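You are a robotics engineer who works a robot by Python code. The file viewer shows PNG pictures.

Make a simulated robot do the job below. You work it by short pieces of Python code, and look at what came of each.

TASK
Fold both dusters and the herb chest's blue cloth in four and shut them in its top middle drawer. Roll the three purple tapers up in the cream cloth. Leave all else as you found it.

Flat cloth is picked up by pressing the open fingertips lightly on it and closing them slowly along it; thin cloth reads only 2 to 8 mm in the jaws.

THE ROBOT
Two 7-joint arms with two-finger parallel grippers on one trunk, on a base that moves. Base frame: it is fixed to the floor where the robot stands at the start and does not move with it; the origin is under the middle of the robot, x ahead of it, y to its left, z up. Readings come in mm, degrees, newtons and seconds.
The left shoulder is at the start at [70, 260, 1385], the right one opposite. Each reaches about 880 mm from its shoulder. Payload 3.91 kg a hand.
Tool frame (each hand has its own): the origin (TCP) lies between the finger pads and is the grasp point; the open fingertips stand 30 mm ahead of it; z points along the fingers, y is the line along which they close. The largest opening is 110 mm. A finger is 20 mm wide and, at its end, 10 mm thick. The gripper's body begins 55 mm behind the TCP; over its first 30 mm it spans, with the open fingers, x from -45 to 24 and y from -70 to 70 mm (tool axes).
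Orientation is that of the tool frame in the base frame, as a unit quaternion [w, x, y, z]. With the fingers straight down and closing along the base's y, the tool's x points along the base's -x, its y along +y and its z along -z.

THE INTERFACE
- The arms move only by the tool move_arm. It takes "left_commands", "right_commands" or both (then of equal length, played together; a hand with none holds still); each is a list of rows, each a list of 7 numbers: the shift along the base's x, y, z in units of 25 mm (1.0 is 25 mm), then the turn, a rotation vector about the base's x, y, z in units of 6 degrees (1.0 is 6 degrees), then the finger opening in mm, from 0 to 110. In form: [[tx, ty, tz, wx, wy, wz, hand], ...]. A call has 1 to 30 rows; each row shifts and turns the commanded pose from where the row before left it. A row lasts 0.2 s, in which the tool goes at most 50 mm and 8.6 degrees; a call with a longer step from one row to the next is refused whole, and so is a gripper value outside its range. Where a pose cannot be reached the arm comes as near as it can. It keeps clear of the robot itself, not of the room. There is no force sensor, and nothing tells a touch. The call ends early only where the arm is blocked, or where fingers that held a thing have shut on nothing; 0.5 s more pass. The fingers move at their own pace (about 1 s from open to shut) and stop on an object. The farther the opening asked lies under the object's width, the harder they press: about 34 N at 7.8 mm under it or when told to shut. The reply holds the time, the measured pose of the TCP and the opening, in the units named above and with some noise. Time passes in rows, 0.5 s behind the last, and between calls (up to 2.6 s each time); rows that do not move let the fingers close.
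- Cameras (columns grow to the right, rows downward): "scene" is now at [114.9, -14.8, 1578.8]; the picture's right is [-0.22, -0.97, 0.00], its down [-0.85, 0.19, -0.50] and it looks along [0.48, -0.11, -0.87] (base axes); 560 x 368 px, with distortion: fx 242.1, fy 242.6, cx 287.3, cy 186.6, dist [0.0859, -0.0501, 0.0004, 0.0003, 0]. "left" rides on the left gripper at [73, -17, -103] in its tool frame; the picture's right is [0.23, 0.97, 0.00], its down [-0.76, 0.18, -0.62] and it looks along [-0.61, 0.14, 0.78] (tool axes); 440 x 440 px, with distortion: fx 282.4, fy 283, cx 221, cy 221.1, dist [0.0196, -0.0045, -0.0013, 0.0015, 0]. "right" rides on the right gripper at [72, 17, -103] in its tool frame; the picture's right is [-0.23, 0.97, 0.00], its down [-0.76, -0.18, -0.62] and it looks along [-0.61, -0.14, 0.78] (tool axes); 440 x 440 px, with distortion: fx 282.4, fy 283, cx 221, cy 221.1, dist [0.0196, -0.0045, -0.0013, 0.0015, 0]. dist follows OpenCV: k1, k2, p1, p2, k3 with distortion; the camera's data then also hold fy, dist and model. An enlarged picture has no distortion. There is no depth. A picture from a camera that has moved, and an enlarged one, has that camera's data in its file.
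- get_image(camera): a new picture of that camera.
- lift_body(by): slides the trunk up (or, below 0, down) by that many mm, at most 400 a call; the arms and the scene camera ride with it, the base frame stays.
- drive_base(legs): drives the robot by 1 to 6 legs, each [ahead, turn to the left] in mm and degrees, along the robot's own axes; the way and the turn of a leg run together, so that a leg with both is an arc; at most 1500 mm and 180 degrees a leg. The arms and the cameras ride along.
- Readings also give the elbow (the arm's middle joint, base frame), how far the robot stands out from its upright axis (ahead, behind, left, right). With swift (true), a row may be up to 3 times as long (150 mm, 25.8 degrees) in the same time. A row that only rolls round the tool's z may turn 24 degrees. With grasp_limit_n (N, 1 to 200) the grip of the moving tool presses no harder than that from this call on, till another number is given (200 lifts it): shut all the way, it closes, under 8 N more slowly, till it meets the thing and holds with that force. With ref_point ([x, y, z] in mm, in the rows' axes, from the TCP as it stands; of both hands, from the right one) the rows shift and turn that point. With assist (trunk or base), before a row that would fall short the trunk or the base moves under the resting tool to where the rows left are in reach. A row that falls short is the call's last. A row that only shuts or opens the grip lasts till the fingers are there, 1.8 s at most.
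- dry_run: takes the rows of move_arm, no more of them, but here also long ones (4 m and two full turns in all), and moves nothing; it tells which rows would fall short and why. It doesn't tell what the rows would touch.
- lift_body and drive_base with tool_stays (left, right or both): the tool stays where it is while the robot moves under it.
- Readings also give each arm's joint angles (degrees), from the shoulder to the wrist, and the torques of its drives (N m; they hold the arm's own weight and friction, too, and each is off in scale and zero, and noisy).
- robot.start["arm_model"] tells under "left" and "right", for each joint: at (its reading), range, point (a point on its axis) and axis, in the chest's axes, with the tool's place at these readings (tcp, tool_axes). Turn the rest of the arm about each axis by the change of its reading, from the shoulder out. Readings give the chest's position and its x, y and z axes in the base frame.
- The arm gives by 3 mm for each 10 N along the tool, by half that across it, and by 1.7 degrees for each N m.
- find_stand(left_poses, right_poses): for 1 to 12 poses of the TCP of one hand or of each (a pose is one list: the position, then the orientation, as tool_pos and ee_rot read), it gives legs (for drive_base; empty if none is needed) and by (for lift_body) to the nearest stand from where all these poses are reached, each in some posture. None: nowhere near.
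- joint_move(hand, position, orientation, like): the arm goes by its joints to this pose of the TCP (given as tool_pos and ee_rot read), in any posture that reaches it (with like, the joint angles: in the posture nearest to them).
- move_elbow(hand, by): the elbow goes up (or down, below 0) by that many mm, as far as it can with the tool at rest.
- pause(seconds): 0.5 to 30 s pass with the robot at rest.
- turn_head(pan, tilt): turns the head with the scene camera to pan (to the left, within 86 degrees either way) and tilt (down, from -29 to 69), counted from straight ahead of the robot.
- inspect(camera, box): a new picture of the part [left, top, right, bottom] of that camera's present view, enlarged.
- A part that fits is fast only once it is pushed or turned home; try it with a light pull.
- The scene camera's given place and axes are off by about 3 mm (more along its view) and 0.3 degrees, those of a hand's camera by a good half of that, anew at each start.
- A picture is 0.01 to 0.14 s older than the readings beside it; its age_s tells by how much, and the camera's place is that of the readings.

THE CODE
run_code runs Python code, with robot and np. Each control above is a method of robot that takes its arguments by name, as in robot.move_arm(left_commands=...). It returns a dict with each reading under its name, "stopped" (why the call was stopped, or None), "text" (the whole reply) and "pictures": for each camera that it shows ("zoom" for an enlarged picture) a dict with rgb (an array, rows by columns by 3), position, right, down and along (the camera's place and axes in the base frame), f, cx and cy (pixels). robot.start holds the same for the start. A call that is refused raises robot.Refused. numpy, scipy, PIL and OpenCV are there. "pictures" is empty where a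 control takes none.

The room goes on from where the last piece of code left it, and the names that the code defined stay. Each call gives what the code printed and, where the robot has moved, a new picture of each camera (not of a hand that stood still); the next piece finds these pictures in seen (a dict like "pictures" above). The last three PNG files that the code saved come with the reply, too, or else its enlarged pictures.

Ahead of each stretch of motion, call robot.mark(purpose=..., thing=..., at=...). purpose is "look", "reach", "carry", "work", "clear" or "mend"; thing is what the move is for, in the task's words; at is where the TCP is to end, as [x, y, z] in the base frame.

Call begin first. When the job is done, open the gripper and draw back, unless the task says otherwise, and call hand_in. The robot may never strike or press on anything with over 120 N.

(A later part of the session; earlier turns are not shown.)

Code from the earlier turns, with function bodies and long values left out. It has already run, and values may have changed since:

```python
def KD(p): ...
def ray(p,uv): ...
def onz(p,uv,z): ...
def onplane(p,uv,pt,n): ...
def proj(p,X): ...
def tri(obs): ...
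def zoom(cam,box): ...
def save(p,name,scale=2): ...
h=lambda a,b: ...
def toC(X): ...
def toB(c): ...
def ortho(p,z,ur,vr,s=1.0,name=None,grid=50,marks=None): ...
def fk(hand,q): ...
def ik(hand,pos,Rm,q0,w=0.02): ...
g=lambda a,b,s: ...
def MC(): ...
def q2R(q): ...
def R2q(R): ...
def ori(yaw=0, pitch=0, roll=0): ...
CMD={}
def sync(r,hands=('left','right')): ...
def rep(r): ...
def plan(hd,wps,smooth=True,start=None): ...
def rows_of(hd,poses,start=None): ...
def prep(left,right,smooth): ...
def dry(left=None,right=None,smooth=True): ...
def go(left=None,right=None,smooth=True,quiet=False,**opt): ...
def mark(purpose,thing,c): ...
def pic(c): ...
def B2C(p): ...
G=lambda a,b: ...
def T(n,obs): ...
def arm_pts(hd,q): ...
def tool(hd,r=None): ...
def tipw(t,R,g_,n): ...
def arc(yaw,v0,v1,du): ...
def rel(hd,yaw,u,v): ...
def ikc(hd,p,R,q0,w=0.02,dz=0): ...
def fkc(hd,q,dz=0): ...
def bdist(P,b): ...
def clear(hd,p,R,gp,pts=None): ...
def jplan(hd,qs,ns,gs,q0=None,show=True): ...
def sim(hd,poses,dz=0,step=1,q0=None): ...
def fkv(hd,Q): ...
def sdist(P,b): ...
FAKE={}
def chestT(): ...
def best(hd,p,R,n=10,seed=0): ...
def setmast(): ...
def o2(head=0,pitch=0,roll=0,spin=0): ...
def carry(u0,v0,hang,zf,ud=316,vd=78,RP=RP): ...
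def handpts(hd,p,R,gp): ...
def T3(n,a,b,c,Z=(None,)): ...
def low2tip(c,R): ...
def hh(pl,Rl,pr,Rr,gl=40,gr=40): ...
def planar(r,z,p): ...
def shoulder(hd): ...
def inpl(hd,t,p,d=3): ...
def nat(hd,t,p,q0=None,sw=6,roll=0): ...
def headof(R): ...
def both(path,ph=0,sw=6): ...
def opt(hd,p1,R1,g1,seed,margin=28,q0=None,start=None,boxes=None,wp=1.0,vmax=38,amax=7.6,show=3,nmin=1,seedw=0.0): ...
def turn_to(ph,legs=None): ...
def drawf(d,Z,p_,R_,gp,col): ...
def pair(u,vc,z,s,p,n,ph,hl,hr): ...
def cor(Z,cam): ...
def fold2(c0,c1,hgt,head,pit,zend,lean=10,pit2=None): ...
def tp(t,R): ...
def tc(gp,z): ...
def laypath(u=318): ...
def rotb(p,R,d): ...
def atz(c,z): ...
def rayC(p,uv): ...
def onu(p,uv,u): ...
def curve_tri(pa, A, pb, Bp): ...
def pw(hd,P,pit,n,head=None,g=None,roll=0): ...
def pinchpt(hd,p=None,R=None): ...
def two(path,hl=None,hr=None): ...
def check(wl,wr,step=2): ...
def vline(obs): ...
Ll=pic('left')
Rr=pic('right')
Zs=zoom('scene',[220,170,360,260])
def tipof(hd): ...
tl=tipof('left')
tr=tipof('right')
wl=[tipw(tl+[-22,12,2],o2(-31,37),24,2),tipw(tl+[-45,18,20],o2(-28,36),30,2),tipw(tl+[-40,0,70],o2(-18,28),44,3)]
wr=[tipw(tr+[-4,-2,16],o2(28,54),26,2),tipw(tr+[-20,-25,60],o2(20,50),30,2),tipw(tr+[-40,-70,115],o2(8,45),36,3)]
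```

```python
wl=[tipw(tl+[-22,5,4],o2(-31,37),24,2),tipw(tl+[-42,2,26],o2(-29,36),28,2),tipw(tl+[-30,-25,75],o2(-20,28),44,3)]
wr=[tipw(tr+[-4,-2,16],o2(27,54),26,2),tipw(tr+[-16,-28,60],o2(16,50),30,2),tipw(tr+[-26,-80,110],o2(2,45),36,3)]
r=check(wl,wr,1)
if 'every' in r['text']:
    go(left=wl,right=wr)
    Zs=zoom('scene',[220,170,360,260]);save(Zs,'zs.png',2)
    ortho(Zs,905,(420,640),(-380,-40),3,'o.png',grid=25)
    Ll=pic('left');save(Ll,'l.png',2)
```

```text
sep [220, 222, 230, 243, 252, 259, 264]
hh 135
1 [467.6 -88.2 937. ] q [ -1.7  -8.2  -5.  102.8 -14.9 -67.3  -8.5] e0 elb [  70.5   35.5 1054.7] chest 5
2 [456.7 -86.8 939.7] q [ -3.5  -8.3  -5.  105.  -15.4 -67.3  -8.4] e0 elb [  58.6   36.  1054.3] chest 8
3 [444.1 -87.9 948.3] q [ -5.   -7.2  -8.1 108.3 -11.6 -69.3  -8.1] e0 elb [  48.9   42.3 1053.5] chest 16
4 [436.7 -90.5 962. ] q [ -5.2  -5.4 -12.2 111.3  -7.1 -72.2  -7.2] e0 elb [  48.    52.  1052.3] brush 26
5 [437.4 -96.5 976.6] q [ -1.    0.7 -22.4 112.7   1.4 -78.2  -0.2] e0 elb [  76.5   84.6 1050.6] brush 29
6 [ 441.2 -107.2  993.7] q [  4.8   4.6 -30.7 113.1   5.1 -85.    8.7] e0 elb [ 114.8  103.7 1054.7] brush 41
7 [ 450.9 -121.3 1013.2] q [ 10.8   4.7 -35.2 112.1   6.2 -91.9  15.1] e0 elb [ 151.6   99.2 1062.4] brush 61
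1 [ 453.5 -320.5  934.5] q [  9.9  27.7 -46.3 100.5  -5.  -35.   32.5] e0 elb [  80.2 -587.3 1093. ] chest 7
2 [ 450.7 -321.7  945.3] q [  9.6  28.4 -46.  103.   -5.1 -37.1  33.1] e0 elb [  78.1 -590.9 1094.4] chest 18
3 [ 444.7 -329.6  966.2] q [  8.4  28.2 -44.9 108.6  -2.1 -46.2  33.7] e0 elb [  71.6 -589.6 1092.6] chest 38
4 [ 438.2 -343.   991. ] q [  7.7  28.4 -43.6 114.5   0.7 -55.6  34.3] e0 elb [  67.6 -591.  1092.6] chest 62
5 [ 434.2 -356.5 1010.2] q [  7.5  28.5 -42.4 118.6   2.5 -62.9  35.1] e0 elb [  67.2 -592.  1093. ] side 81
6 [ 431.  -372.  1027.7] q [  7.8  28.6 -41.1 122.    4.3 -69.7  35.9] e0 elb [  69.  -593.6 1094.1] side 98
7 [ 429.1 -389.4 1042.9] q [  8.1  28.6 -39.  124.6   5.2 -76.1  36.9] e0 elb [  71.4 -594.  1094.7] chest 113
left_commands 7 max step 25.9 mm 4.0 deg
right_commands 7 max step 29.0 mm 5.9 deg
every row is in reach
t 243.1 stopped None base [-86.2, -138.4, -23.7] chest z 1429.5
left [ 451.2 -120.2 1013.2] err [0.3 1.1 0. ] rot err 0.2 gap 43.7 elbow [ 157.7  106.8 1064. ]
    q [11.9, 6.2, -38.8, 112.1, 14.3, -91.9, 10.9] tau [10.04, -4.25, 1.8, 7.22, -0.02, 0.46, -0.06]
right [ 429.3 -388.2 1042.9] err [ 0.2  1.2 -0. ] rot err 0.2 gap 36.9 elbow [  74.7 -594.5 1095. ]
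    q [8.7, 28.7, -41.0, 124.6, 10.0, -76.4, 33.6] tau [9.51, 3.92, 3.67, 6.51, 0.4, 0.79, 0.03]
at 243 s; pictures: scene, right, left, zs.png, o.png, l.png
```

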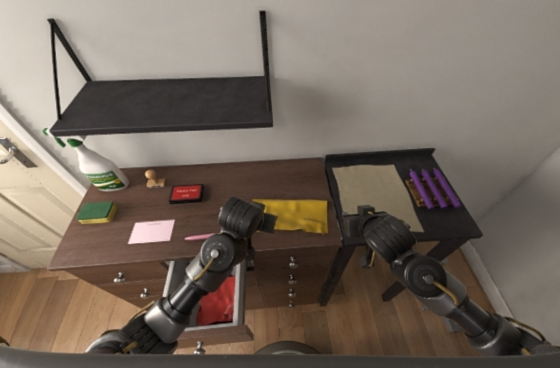

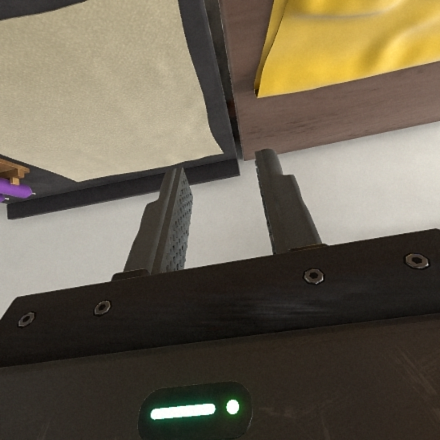

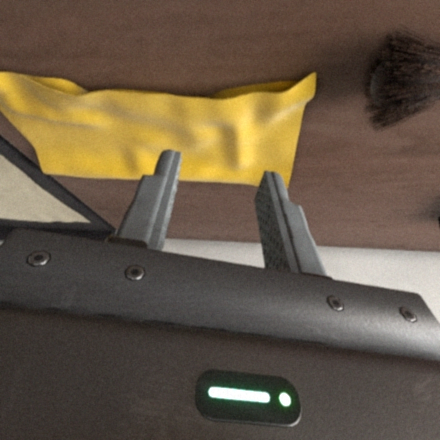

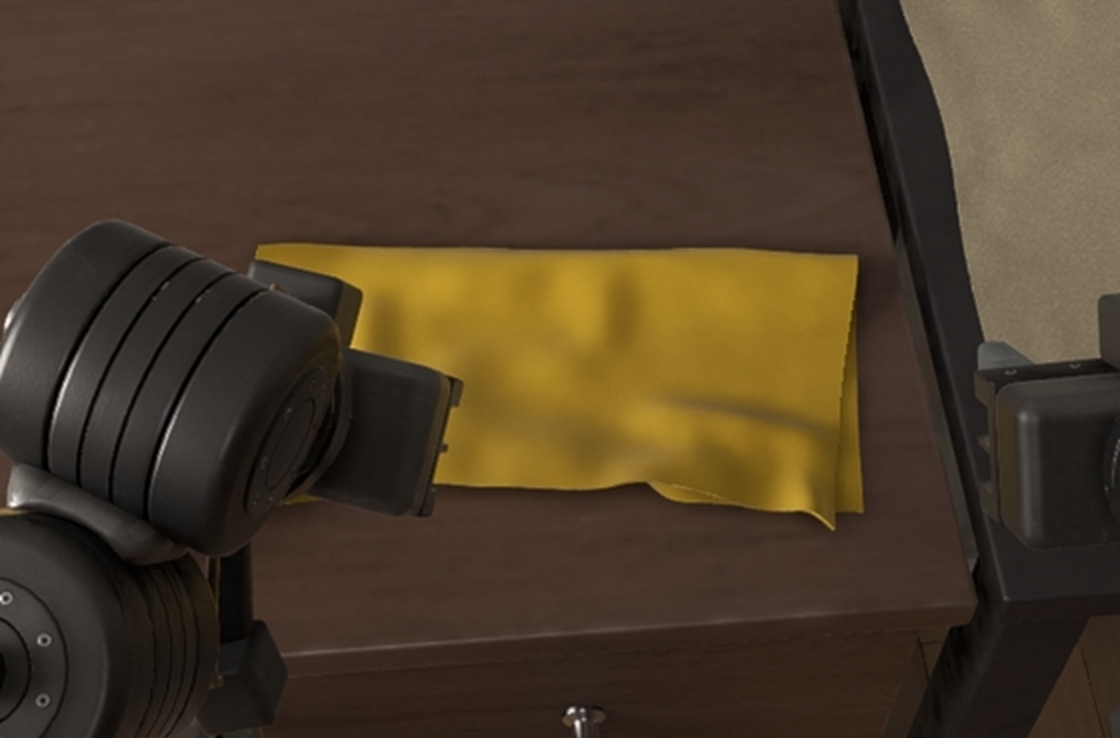

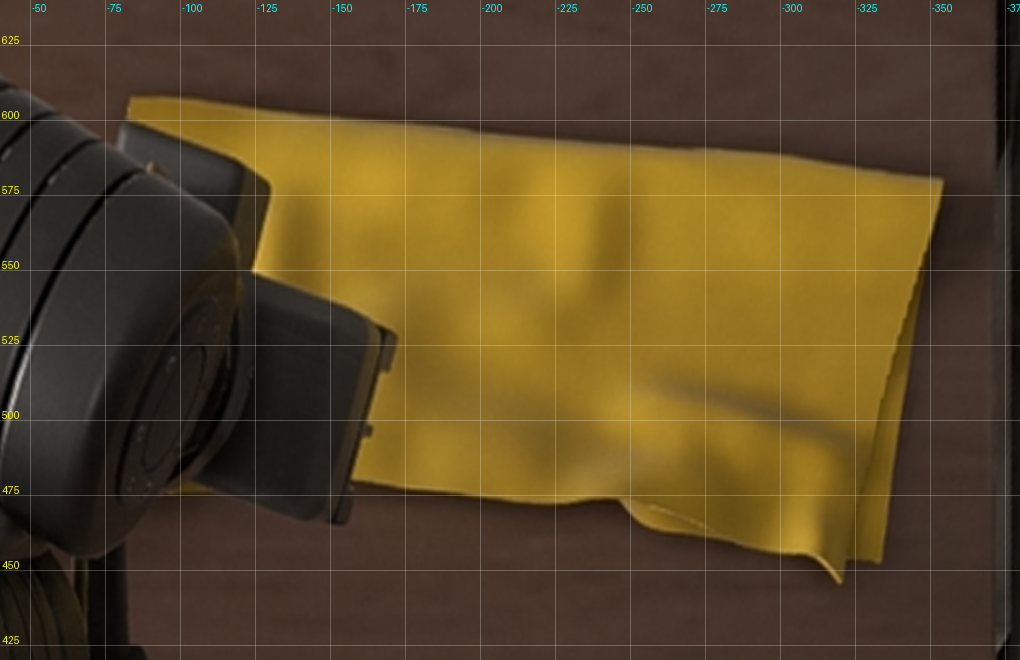

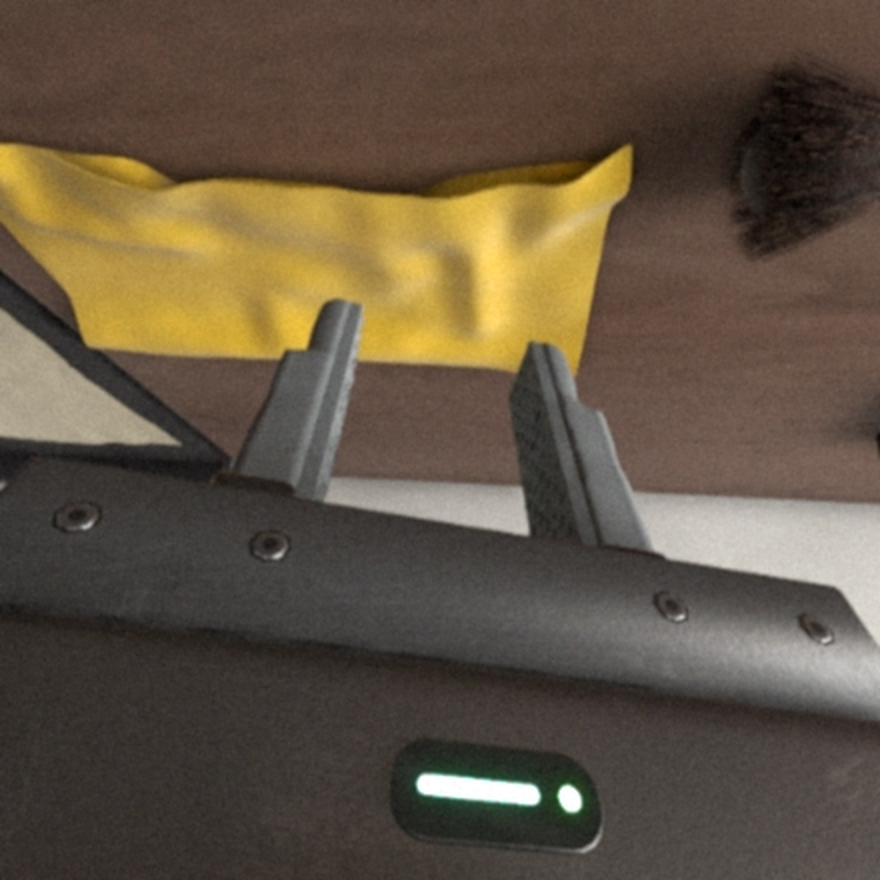

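```python
RM=o2(-6,12);cM=np.array([530.5,-211,0])
w=[tipw((505,-175,972),o2(-13,20),52,2),tipw(low2tip(atz(cM,930),o2(-7,13)),o2(-7,13),56,3),tipw(low2tip(atz(cM,898.5),RM),RM,56,3)]
sim('left',plan('left',w),step=1)
r=dry(left=w)
if 'every' in r['text']:
    mark('reach','yellow duster',w[-1][0])
    go(left=w)
    Ll=pic('left');save(Ll,'l.png',2)
```

```text
1 [ 475.3 -150.3 1007.8] q [ 17.6   1.6 -40.2 102.8  15.2 -94.2  14.1] e0 elb [ 191.4   72.7 1075.7] chest 74
2 [ 495.  -172.7 1000.2] q [ 21.9  -2.7 -40.1  93.6  16.1 -95.3  16.3] e0 elb [ 214.8   42.5 1088.7] chest 67
3 [ 512.2 -190.5  989. ] q [ 24.7  -6.5 -38.6  85.   16.3 -93.5  16.9] e0 elb [ 228.    17.3 1100. ] chest 55
4 [ 527.  -205.2  974.8] q [ 27.2 -10.  -36.6  76.1  16.2 -90.9  17.5] e0 elb [ 239.4   -5.7 1112.5] chest 41
5 [ 533.5 -211.4  961.5] q [ 28.9 -12.2 -34.8  69.6  16.2 -89.2  18.2] e0 elb [ 246.   -19.9 1121.3] chest 28
6 [ 533.8 -211.4  950.2] q [ 28.7 -12.7 -34.2  67.4  16.  -87.4  18.3] e0 elb [ 244.9  -22.3 1121.5] chest 17
7 [ 534.  -211.4  939.7] q [ 28.7 -13.1 -33.5  65.2  15.8 -85.6  18.4] e0 elb [ 244.1  -24.7 1122. ] chest 6
8 [ 534.  -211.4  929.9] q [ 28.7 -13.5 -32.9  63.1  15.5 -84.   18.5] e0 elb [ 243.8  -27.1 1122.7] chest 0
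left_commands 8 max step 38.3 mm 5.3 deg
every row is in reach
t 245.5 stopped None base [-86.2, -138.4, -23.7] chest z 1429.8
left [ 534.2 -210.7  933.2] err [0.2 0.6 3.3] rot err 0.3 gap 54.9 elbow [ 249.7  -14.7 1122. ]
    q [29.3, -11.6, -32.3, 64.3, 0.7, -84.8, 32.0] tau [13.44, -7.75, 0.12, 5.15, -0.11, 0.02, -0.03]
right [ 428.6 -388.  1043.2] err [-0.5  1.3  0.3] rot err 0.2 gap 36.9 elbow [  77.9 -597.6 1098. ]
    q [9.5, 29.4, -42.6, 124.5, 11.1, -76.4, 34.0] tau [9.53, 3.62, 3.66, 6.16, 0.44, 0.78, -0.04]
at 246 s; pictures: scene, left, l.png
```

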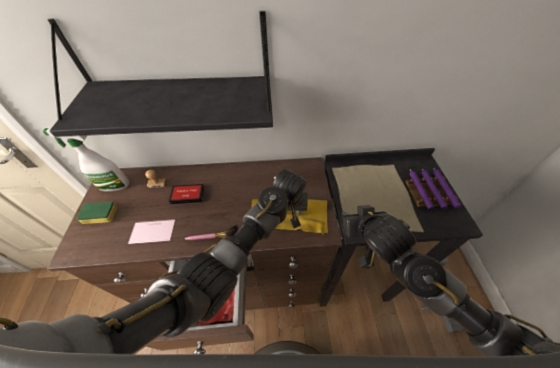

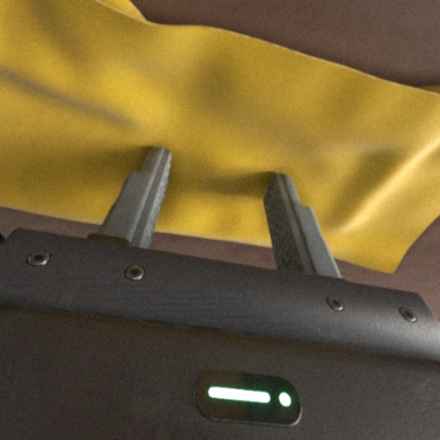

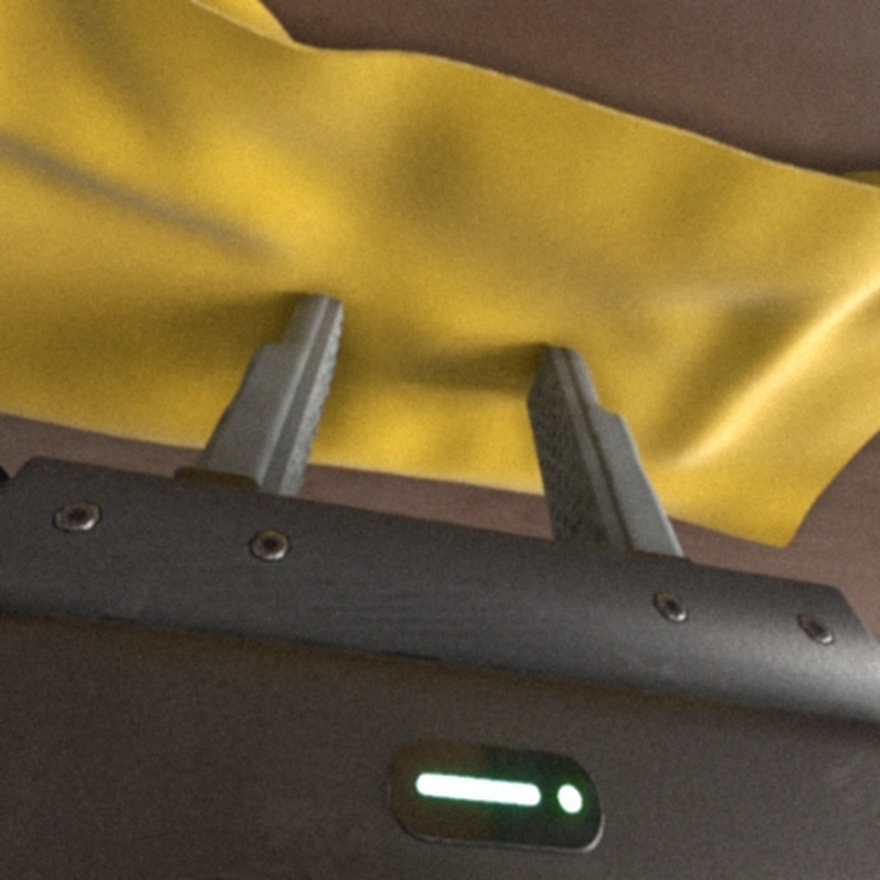

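```python
p0=CMD['left'][0].copy()
go(left=[(p0+[0,0,-0.5],RM,28,4),(p0+[0,0,-0.5],RM,0,4)],smooth=False)
Ll=pic('left');save(Ll,'l.png',2)
Zs=zoom('scene',[240,170,350,250]);save(Zs,'zs.png',2)
```

```text
t 253.3 stopped None base [-86.2, -138.4, -23.7] chest z 1429.7
left [ 534.7 -211.2  933.2] err [0.7 0.2 3.8] rot err 0.6 gap 3.4 elbow [ 248.8  -15.  1122. ]
    q [29.2, -11.6, -32.1, 64.4, 0.6, -84.4, 31.9] tau [13.05, -6.86, 0.46, 4.98, 0.05, 0.05, -0.03]
right [ 428.4 -387.8 1043.4] err [-0.7  1.6  0.5] rot err 0.2 gap 36.9 elbow [  77.9 -597.6 1098. ]
    q [9.5, 29.4, -42.5, 124.6, 11.1, -76.5, 34.0] tau [9.84, 3.56, 3.76, 6.37, 0.53, 0.7, -0.03]
at 253 s; pictures: scene, left, l.png, zs.png
```

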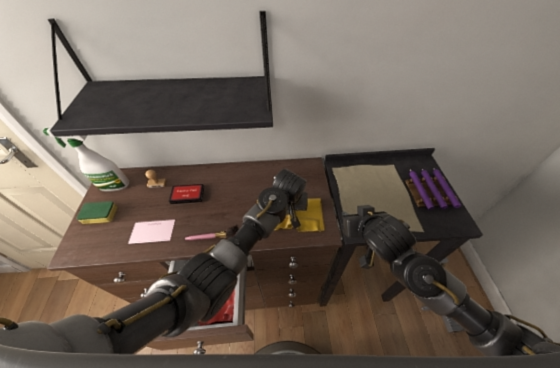

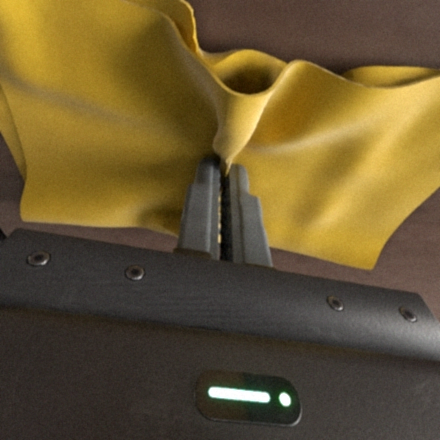

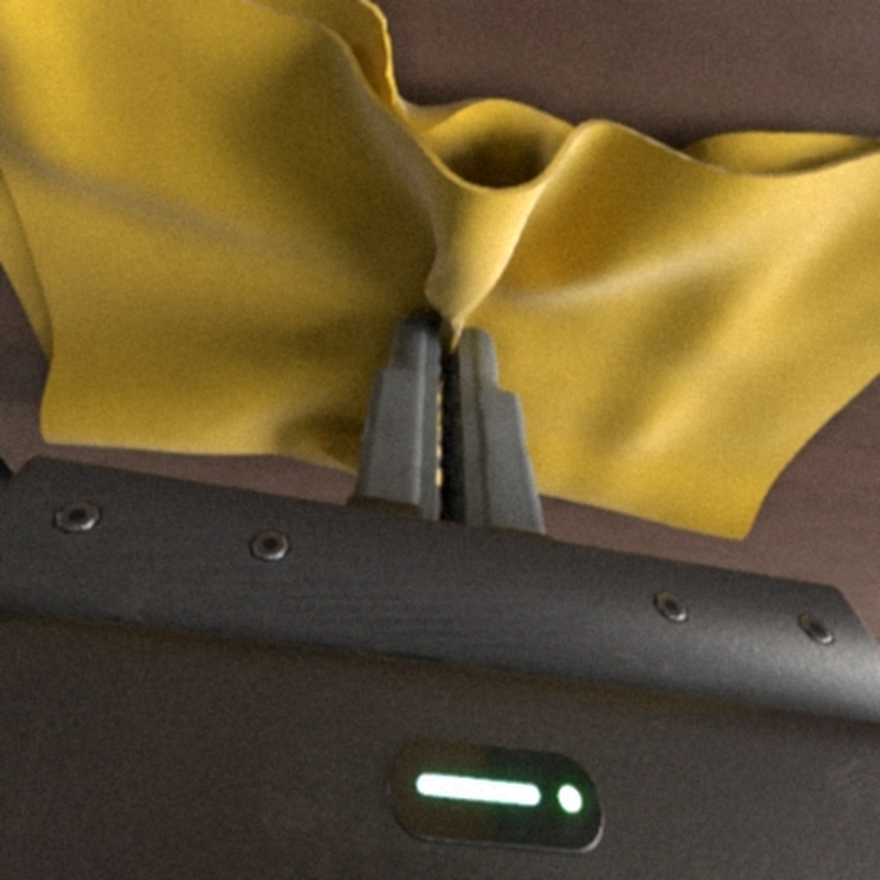

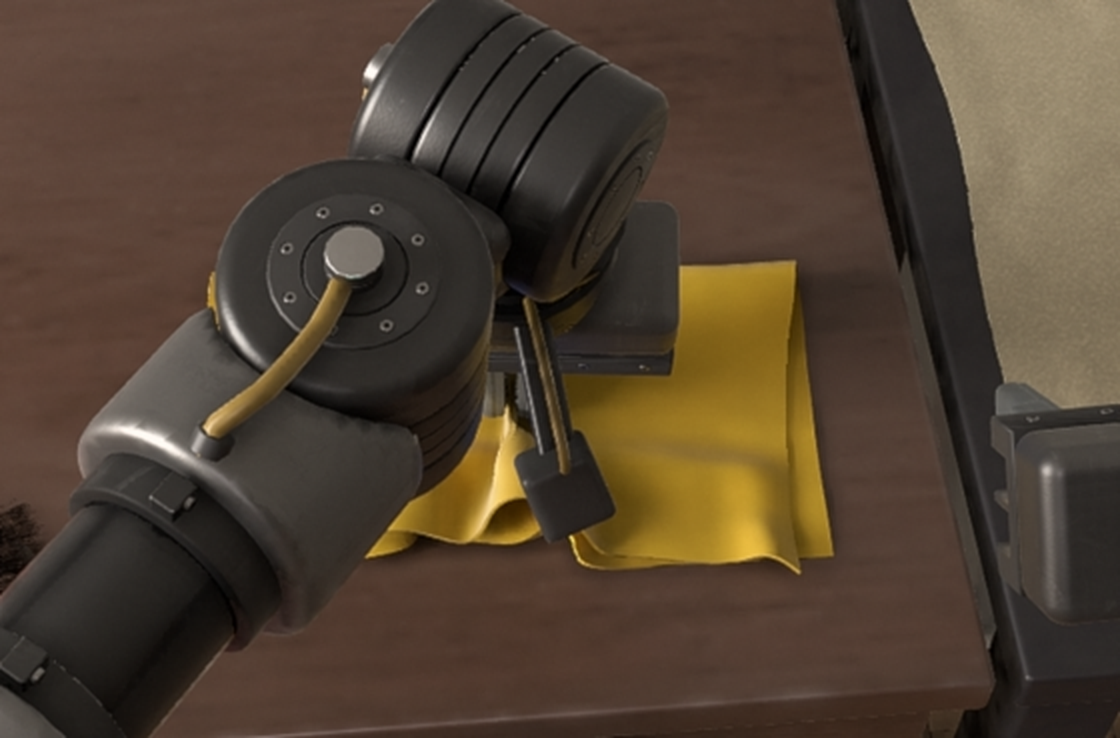

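```python
tl=tipof('left')
w=[tipw(tl+[0,0,12],RM,0,1),tipw(tl+[-3,1,42],o2(-7,15),0,2)]
mark('work','yellow duster',w[-1][0])
go(left=w)
Ll=pic('left');save(Ll,'l.png',2)
Zs=zoom('scene',[255,185,335,245]);save(Zs,'zs.png',2)
Zr=zoom('right',[250,0,440,130]);save(Zr,'zr.png',2)
```

```text
t 254.4 stopped None base [-86.2, -138.4, -23.7] chest z 1429.6
left [ 529.7 -208.9  970.4] err [ 0.2  1.1 -0.7] rot err 0.3 gap 3.4 elbow [ 244.5   -2.7 1115. ]
    q [28.0, -9.7, -34.3, 74.5, 1.0, -90.2, 32.2] tau [16.57, -9.19, 0.55, 7.8, 0.14, 0.11, 0.01]
right [ 429.2 -387.8 1042.9] err [ 0.1  1.6 -0. ] rot err 0.3 gap 36.9 elbow [  77.9 -597.6 1098. ]
    q [9.5, 29.4, -42.5, 124.6, 11.1, -76.5, 34.0] tau [10.33, 3.83, 3.63, 6.28, 0.53, 0.67, -0.02]
at 255 s; pictures: scene, left, l.png, zs.png, zr.png
```

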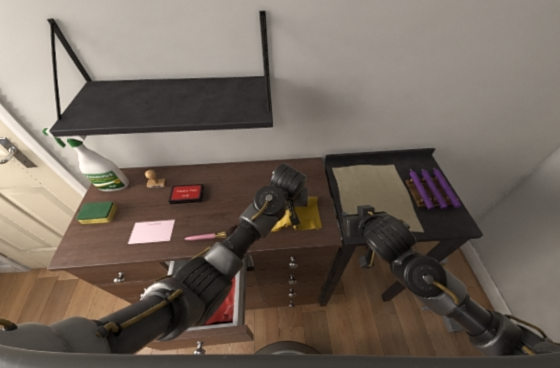

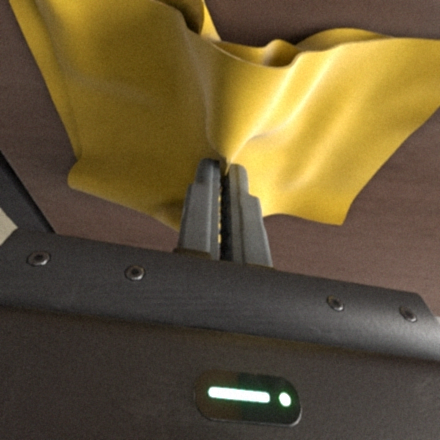

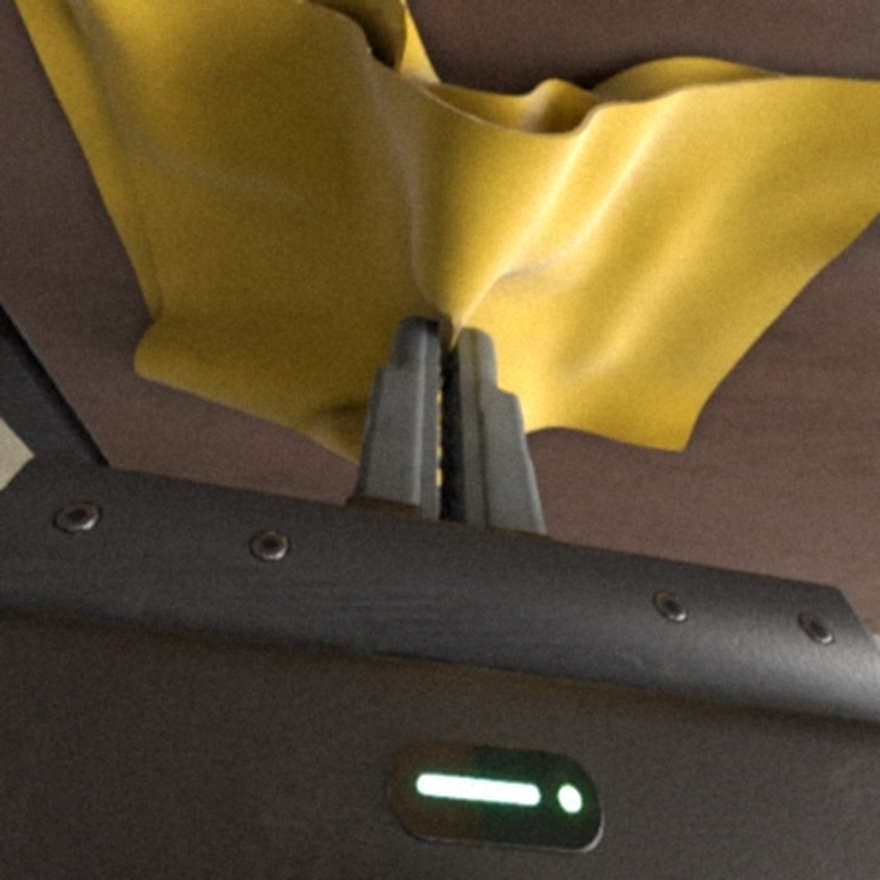

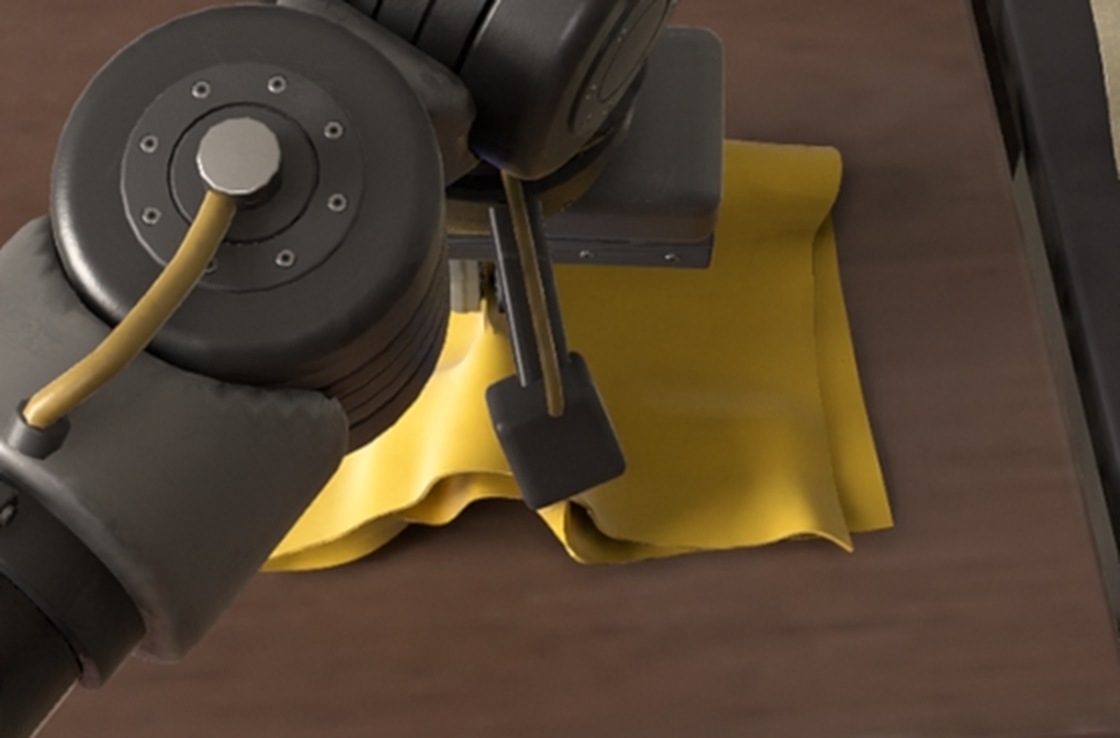

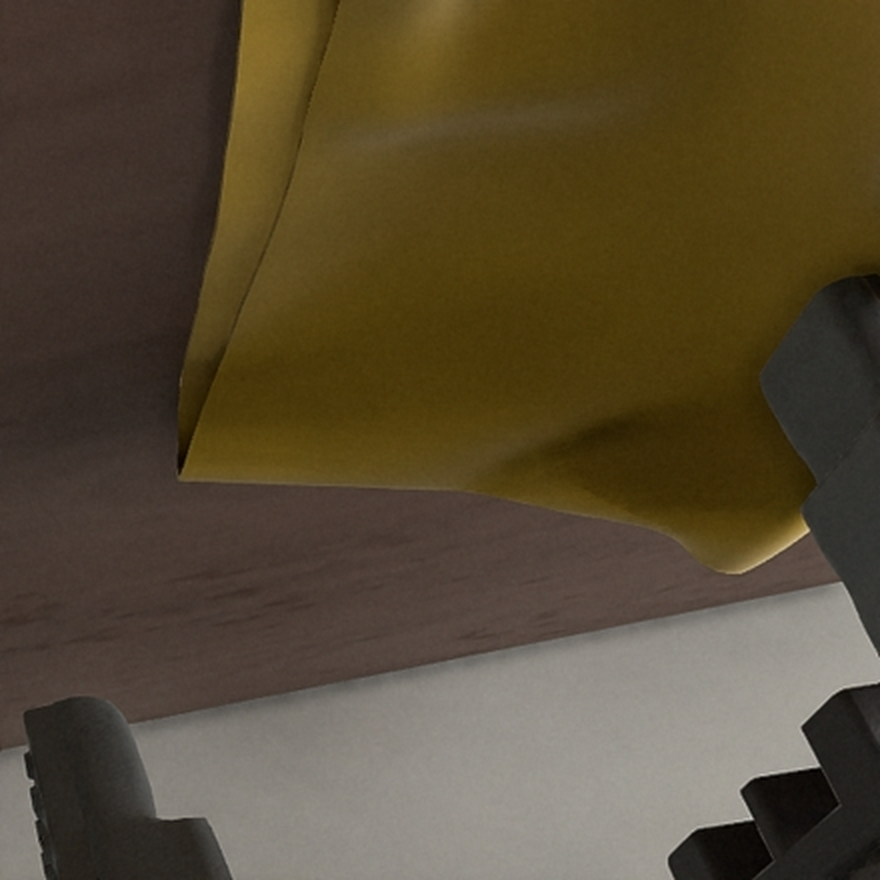

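```python
Zl=zoom('left',[170,0,350,100]);save(Zl,'zl.png',2)
Zs3=zoom('scene',[275,215,305,235]);save(Zs3,'zs.png',2)
Lc=cor(Ll,'left')
print('lower');curve_tri(Lc,[(460,88),(520,94),(553,80),(590,90),(680,57)],Zs,[(540,505),(490,498),(465,502),(443,524),(410,524),(380,548),(330,567),(265,571)])
print('upper');curve_tri(Lc,[(470,115),(540,132),(600,102),(700,85)],Zs,[(520,480),(490,470),(440,478),(415,503),(370,520),(275,555)])
```

```text
lower
(460, 88) [ 485.4 -213.6  911.6] [0.1, 0.1] [508. 501.]
(520, 94) [ 499.1 -196.5  875.6] [0.0, 0.0] [442. 524.]
(553, 80) [ 484.7 -192.4  902.7] [0.0, 0.0] [431. 524.]
(590, 90) [ 509.7 -169.9  838.7] [0.0, 0.0] [350. 559.]
(680, 57) [ 482.  -160.8  887.3] [0.0, 0.0] [318. 568.]
upper
(470, 115) [ 480.4 -211.3  935.3] [0.0, 0.0] [502. 474.]
(540, 132) [ 486.7 -195.8  924.3] [0.0, 0.0] [442. 478.]
(600, 102) [ 463.4 -195.   966. ] [0.0, 0.0] [445. 477.]
(700, 85) [ 482.8 -158.1  900.3] [0.0, 0.0] [306. 544.]
at 255 s; pictures: zl.png, zs.png
```

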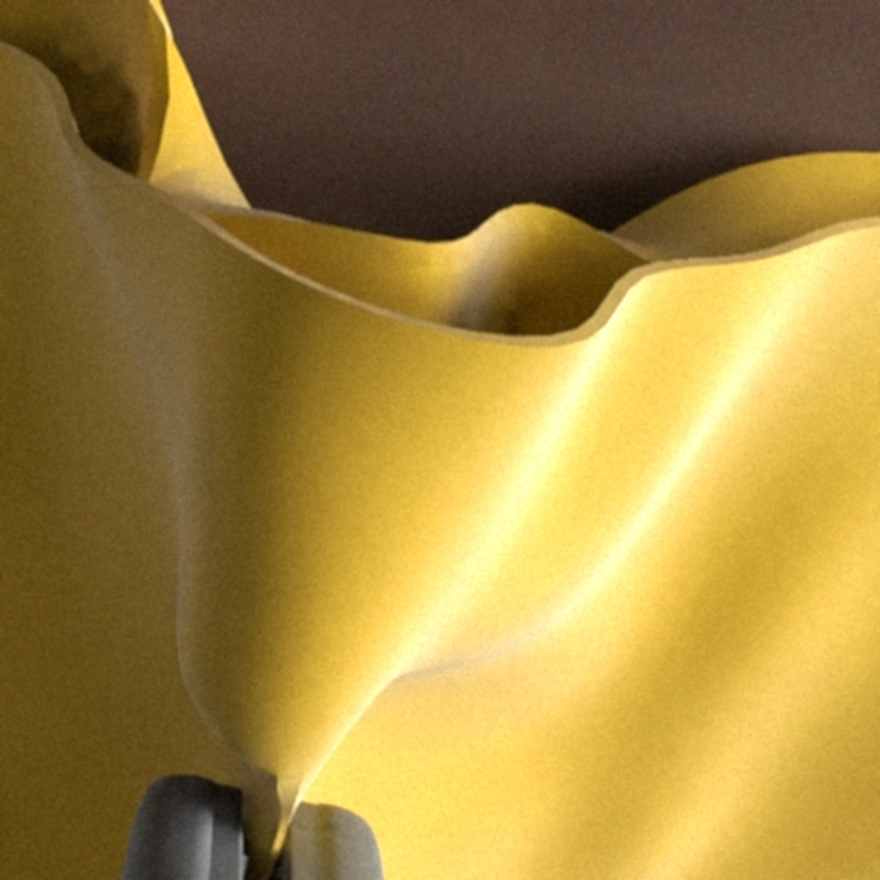

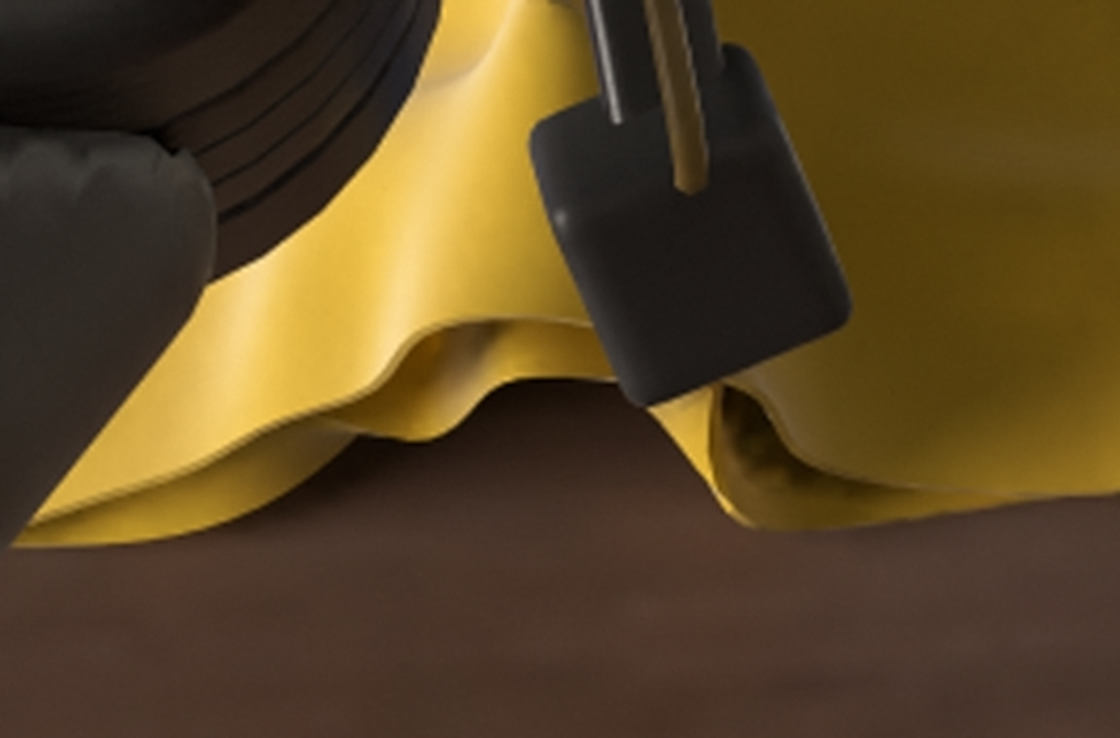

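```python
w=[tipw(tl+[-8,4,75],o2(-9,18),0,2),tipw(tl+[-14,8,100],o2(-11,20),0,2)]
sim('left',plan('left',w),step=2)
r=dry(left=w)
if 'every' in r['text']:
    go(left=w)
    Ll=pic('left');save(Ll,'l.png',2)
    Zs=zoom('scene',[255,185,335,245]);save(Zs,'zs.png',2)
    Zr=zoom('right',[250,0,440,190]);save(Zr,'zr.png',2)
```

```text
1 [ 526.4 -208.4  988.4] q [ 27.7  -9.  -35.2  78.8   0.8 -92.5  32.2] e0 elb [ 243.6    1.2 1112.9] chest 55
3 [ 519.7 -204.5 1016.9] q [ 26.9  -7.6 -36.   86.1   0.1 -96.   31.5] e0 elb [ 240.6   10.1 1108.8] chest 83
4 [ 516.2 -202.1 1028.3] q [ 26.5  -7.1 -36.   89.1  -0.3 -97.4  30.9] e0 elb [ 239.    13.5 1107. ] shelf 92
left_commands 4 max step 17.7 mm 1.8 deg
every row is in reach
t 255.8 stopped None base [-86.2, -138.4, -23.7] chest z 1429.6
left [ 515.7 -200.9 1027.6] err [-0.4  1.2 -0.7] rot err 0.4 gap 3.4 elbow [ 239.2   15.5 1107. ]
    q [26.6, -6.8, -36.5, 89.2, 0.0, -97.3, 31.1] tau [15.92, -8.63, 1.08, 7.27, 0.22, 0.17, 0.0]
right [ 428.9 -387.6 1043.1] err [-0.2  1.8  0.2] rot err 0.2 gap 36.9 elbow [  77.9 -597.6 1098. ]
    q [9.5, 29.4, -42.5, 124.6, 11.1, -76.5, 34.0] tau [10.48, 3.93, 3.34, 6.33, 0.59, 0.65, -0.02]
at 256 s; pictures: scene, left, l.png, zs.png, zr.png
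```

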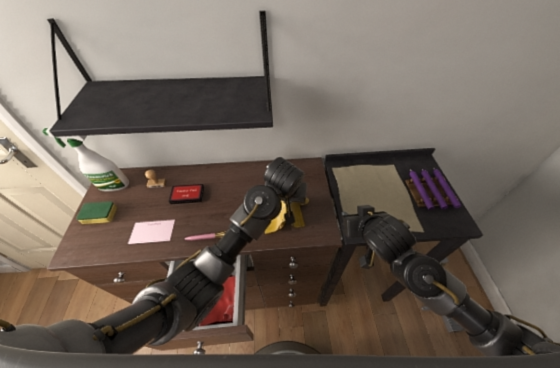

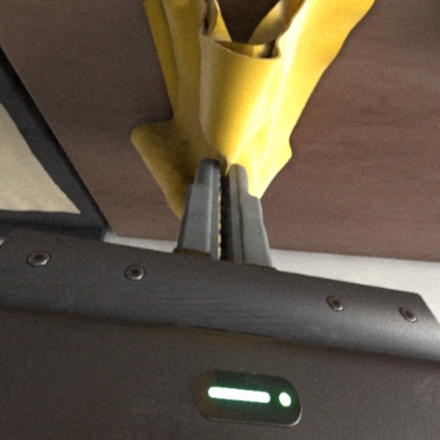

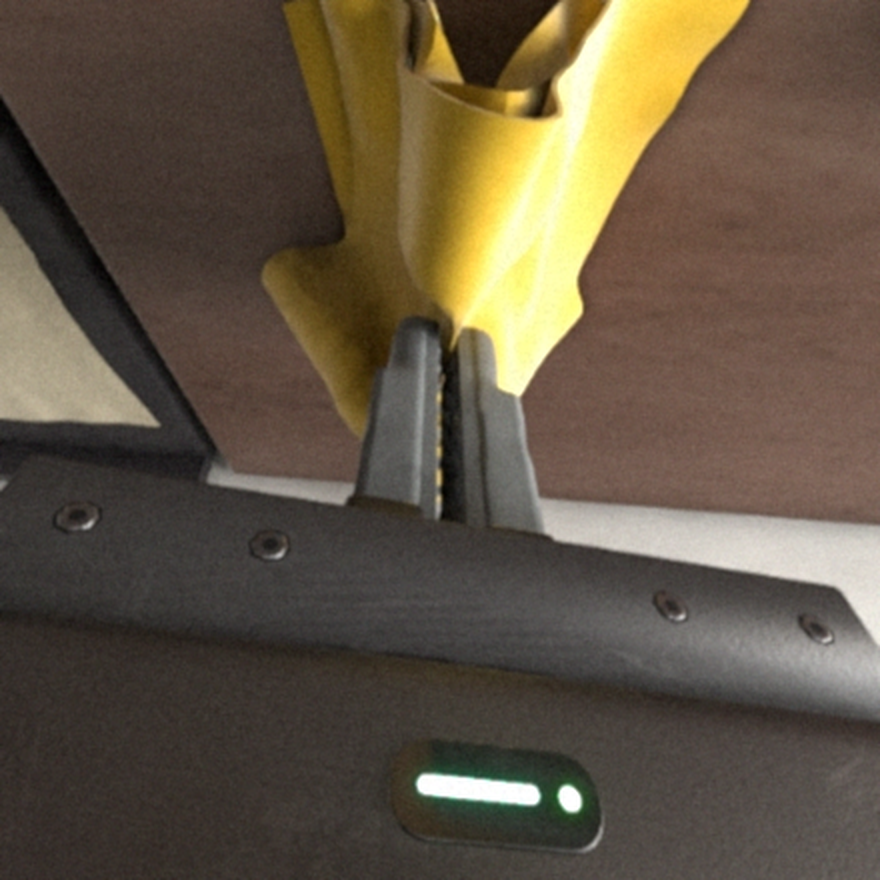

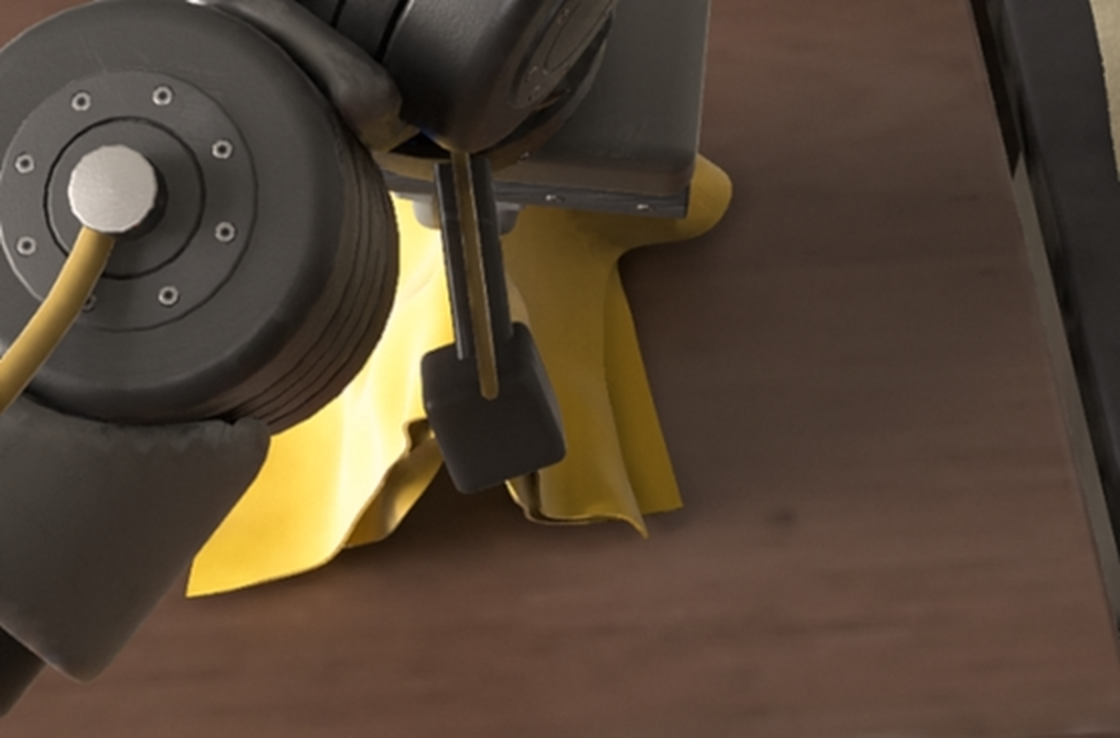

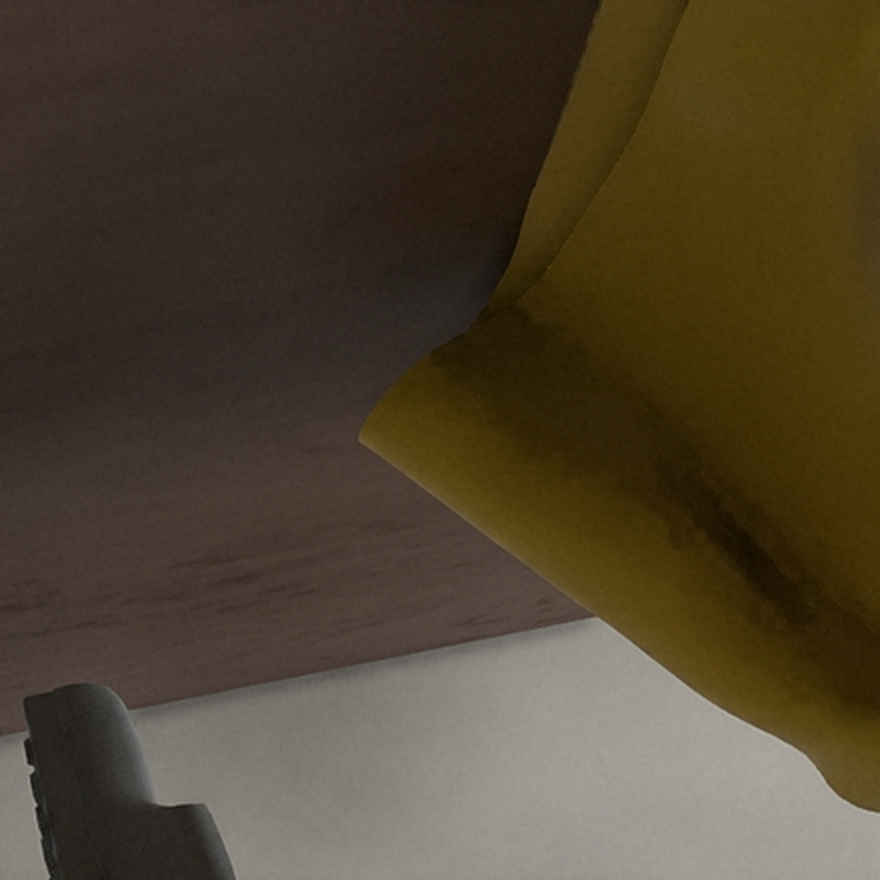

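```python
wA=[tipw((505,-195,1035),o2(-13,25),0,2),tipw((440,-178,1045),o2(-16,30),0,2),tipw((360,-150,1020),o2(-14,28),0,3),tipw((328,-115,970),o2(-8,18),0,3)]
wB=[tipw((322,-65,930),o2(-3,10),0,3),tipw((321,-18,902),o2(0,5),0,2),tipw((321,25,866),o2(0,2),0,2)]
wC=[tipw((321,60,824),o2(0,-1,0),0,2),tipw((321,88,793),o2(0,-3,-3),0,2),tipw((321,108,777),o2(0,-4,-6),0,2)]
sim('left',plan('left',wA+wB+wC),step=1)
r=dry(left=wA+wB+wC)
```

```text
1 [ 508.5 -198.  1049.3] q [ 26.1  -5.7 -37.2  94.6  -0.4 -99.4  31.1] e0 elb [ 237.    22.3 1104.1] shelf 97
2 [ 492.6 -192.1 1062.2] q [  24.7   -3.6  -39.2  100.9   -0.7 -100.9   32.3] e0 elb [ 230.2   36.1 1097.7] shelf 109
3 [ 462.2 -183.7 1068.3] q [  22.    -0.2  -42.6  108.9   -1.3 -102.1   34.9] e0 elb [ 215.9   58.4 1087.5] chest 135
4 [ 425.6 -173.9 1071. ] q [  19.6    4.2  -47.3  116.9   -2.6 -103.    39.8] e0 elb [ 202.3   87.  1079.7] chest 138
5 [ 394.8 -165.  1067. ] q [  18.     6.7  -50.5  121.4   -3.5 -105.4   44.6] e0 elb [ 191.9  103.  1075.6] chest 134
6 [ 366.3 -156.1 1057.6] q [  16.3    9.4  -53.8  124.8   -5.  -106.4   50.1] e0 elb [ 181.6  120.6 1072.6] chest 130
7 [ 346.3 -146.6 1046.5] q [  14.9   11.8  -56.1  126.7   -6.2 -106.3   54.4] e0 elb [ 172.6  136.7 1071.1] chest 127
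8 [ 333.4 -136.6 1032.4] q [  12.4   12.2  -55.3  126.7   -4.6 -107.3   53.9] e0 elb [ 157.2  140.7 1066.9] chest 120
9 [ 323.5 -125.9 1014.9] q [   9.7   12.7  -54.1  125.8   -2.8 -107.2   52.8] e0 elb [ 141.1  145.6 1063.5] chest 110
10 [ 318.8 -113.7  998.5] q [   7.1   12.7  -51.5  124.4   -0.5 -107.    50. ] e0 elb [ 125.2  148.1 1060.4] chest 101
11 [317.7 -99.5 985. ] q [   4.5   12.7  -48.2  123.4    1.9 -106.3   46. ] e0 elb [ 109.8  150.5 1058.2] chest 94
12 [317.  -83.2 972.4] q [   1.8   12.5  -44.4  122.4    4.4 -105.9   41.5] e0 elb [  94.1  151.7 1056.4] chest 88
13 [316.8 -64.7 959.5] q [  -0.8   12.   -40.   121.2    6.9 -105.5   36.4] e0 elb [  78.6  151.4 1055.1] chest 84
14 [317.4 -42.1 946.3] q [  -3.6   11.2  -34.6  120.     9.5 -104.9   30. ] e0 elb [  61.8  149.8 1054.2] dR 79
15 [318.4 -18.  931.9] q [  -6.     9.9  -28.7  118.2   11.8 -104.3   23.3] e0 elb [  47.2  145.1 1053.5] dR 65
16 [319.2   4.3 914.9] q [  -8.2    8.4  -23.1  115.9   13.  -102.3   16.2] e0 elb [  33.7  139.2 1053.3] dR 52
17 [320.  25. 896.] q [  -9.6    6.4  -17.5  112.8   13.6 -100.1    9.6] e0 elb [  24.   129.8 1053. ] dR 51
18 [320.8  43.3 874.6] q [-10.3   4.3 -12.1 108.9  13.5 -97.6   4. ] e0 elb [  19.2  118.5 1052.5] chest 49
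19 [321.5  60.  854. ] q [-10.3   2.3  -7.2 104.7  12.9 -95.3  -0.6] e0 elb [  19.1  108.4 1052. ] chest 39
20 [322.1  75.7 836.6] q [ -9.9  -1.1   0.  101.1  11.4 -93.1  -6.9] e0 elb [  20.    89.8 1051.6] chest 37
21 [322.6  89.6 822.9] q [ -8.9  -3.6   6.5  97.8   9.7 -91.7 -12.1] e0 elb [  25.7   75.7 1051.6] chest 34
22 [322.9 101.3 813.3] q [ -7.7  -5.6  12.2  95.4   8.1 -90.8 -16.3] e0 elb [  32.2   65.  1051.8] dL 25
23 [323.1 111.1 806.8] q [ -6.4  -7.1  17.1  93.5   6.7 -90.6 -19.8] e0 elb [  39.9   57.3 1052.1] dL 16
left_commands 23 max step 38.0 mm 3.9 deg
every row is in reach
at 256 s; pictures: scene
```

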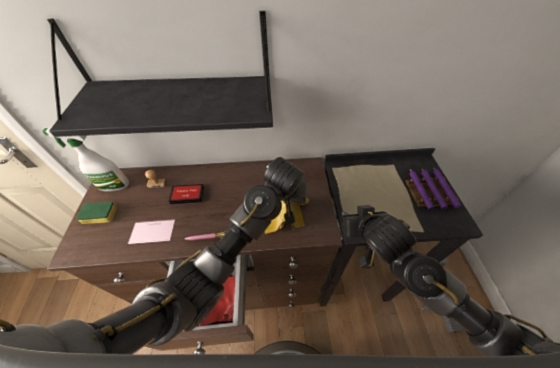

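```python
mark('carry','yellow duster',wC[-1][0])
go(left=wA)
Ll=pic('left');save(Ll,'l.png',2)
Zs=zoom('scene',[205,225,335,335]);save(Zs,'zs.png',2)
```

```text
t 258.6 stopped None base [-86.2, -138.4, -23.7] chest z 1429.7
left [ 319.  -111.9  997.6] err [ 0.2  1.8 -0.9] rot err 0.0 gap 3.4 elbow [ 127.3  151.3 1061. ]
    q [7.3, 13.3, -52.2, 124.5, 0.9, -106.7, 49.3] tau [7.5, -2.95, 1.53, 7.03, 0.11, 0.12, -0.02]
right [ 428.9 -387.2 1043.2] err [-0.2  2.2  0.3] rot err 0.2 gap 36.9 elbow [  76.9 -598.  1098. ]
    q [9.5, 29.4, -42.5, 124.6, 11.1, -76.5, 34.0] tau [10.47, 3.96, 3.51, 6.28, 0.62, 0.71, -0.01]
at 259 s; pictures: scene, left, l.png, zs.png
```

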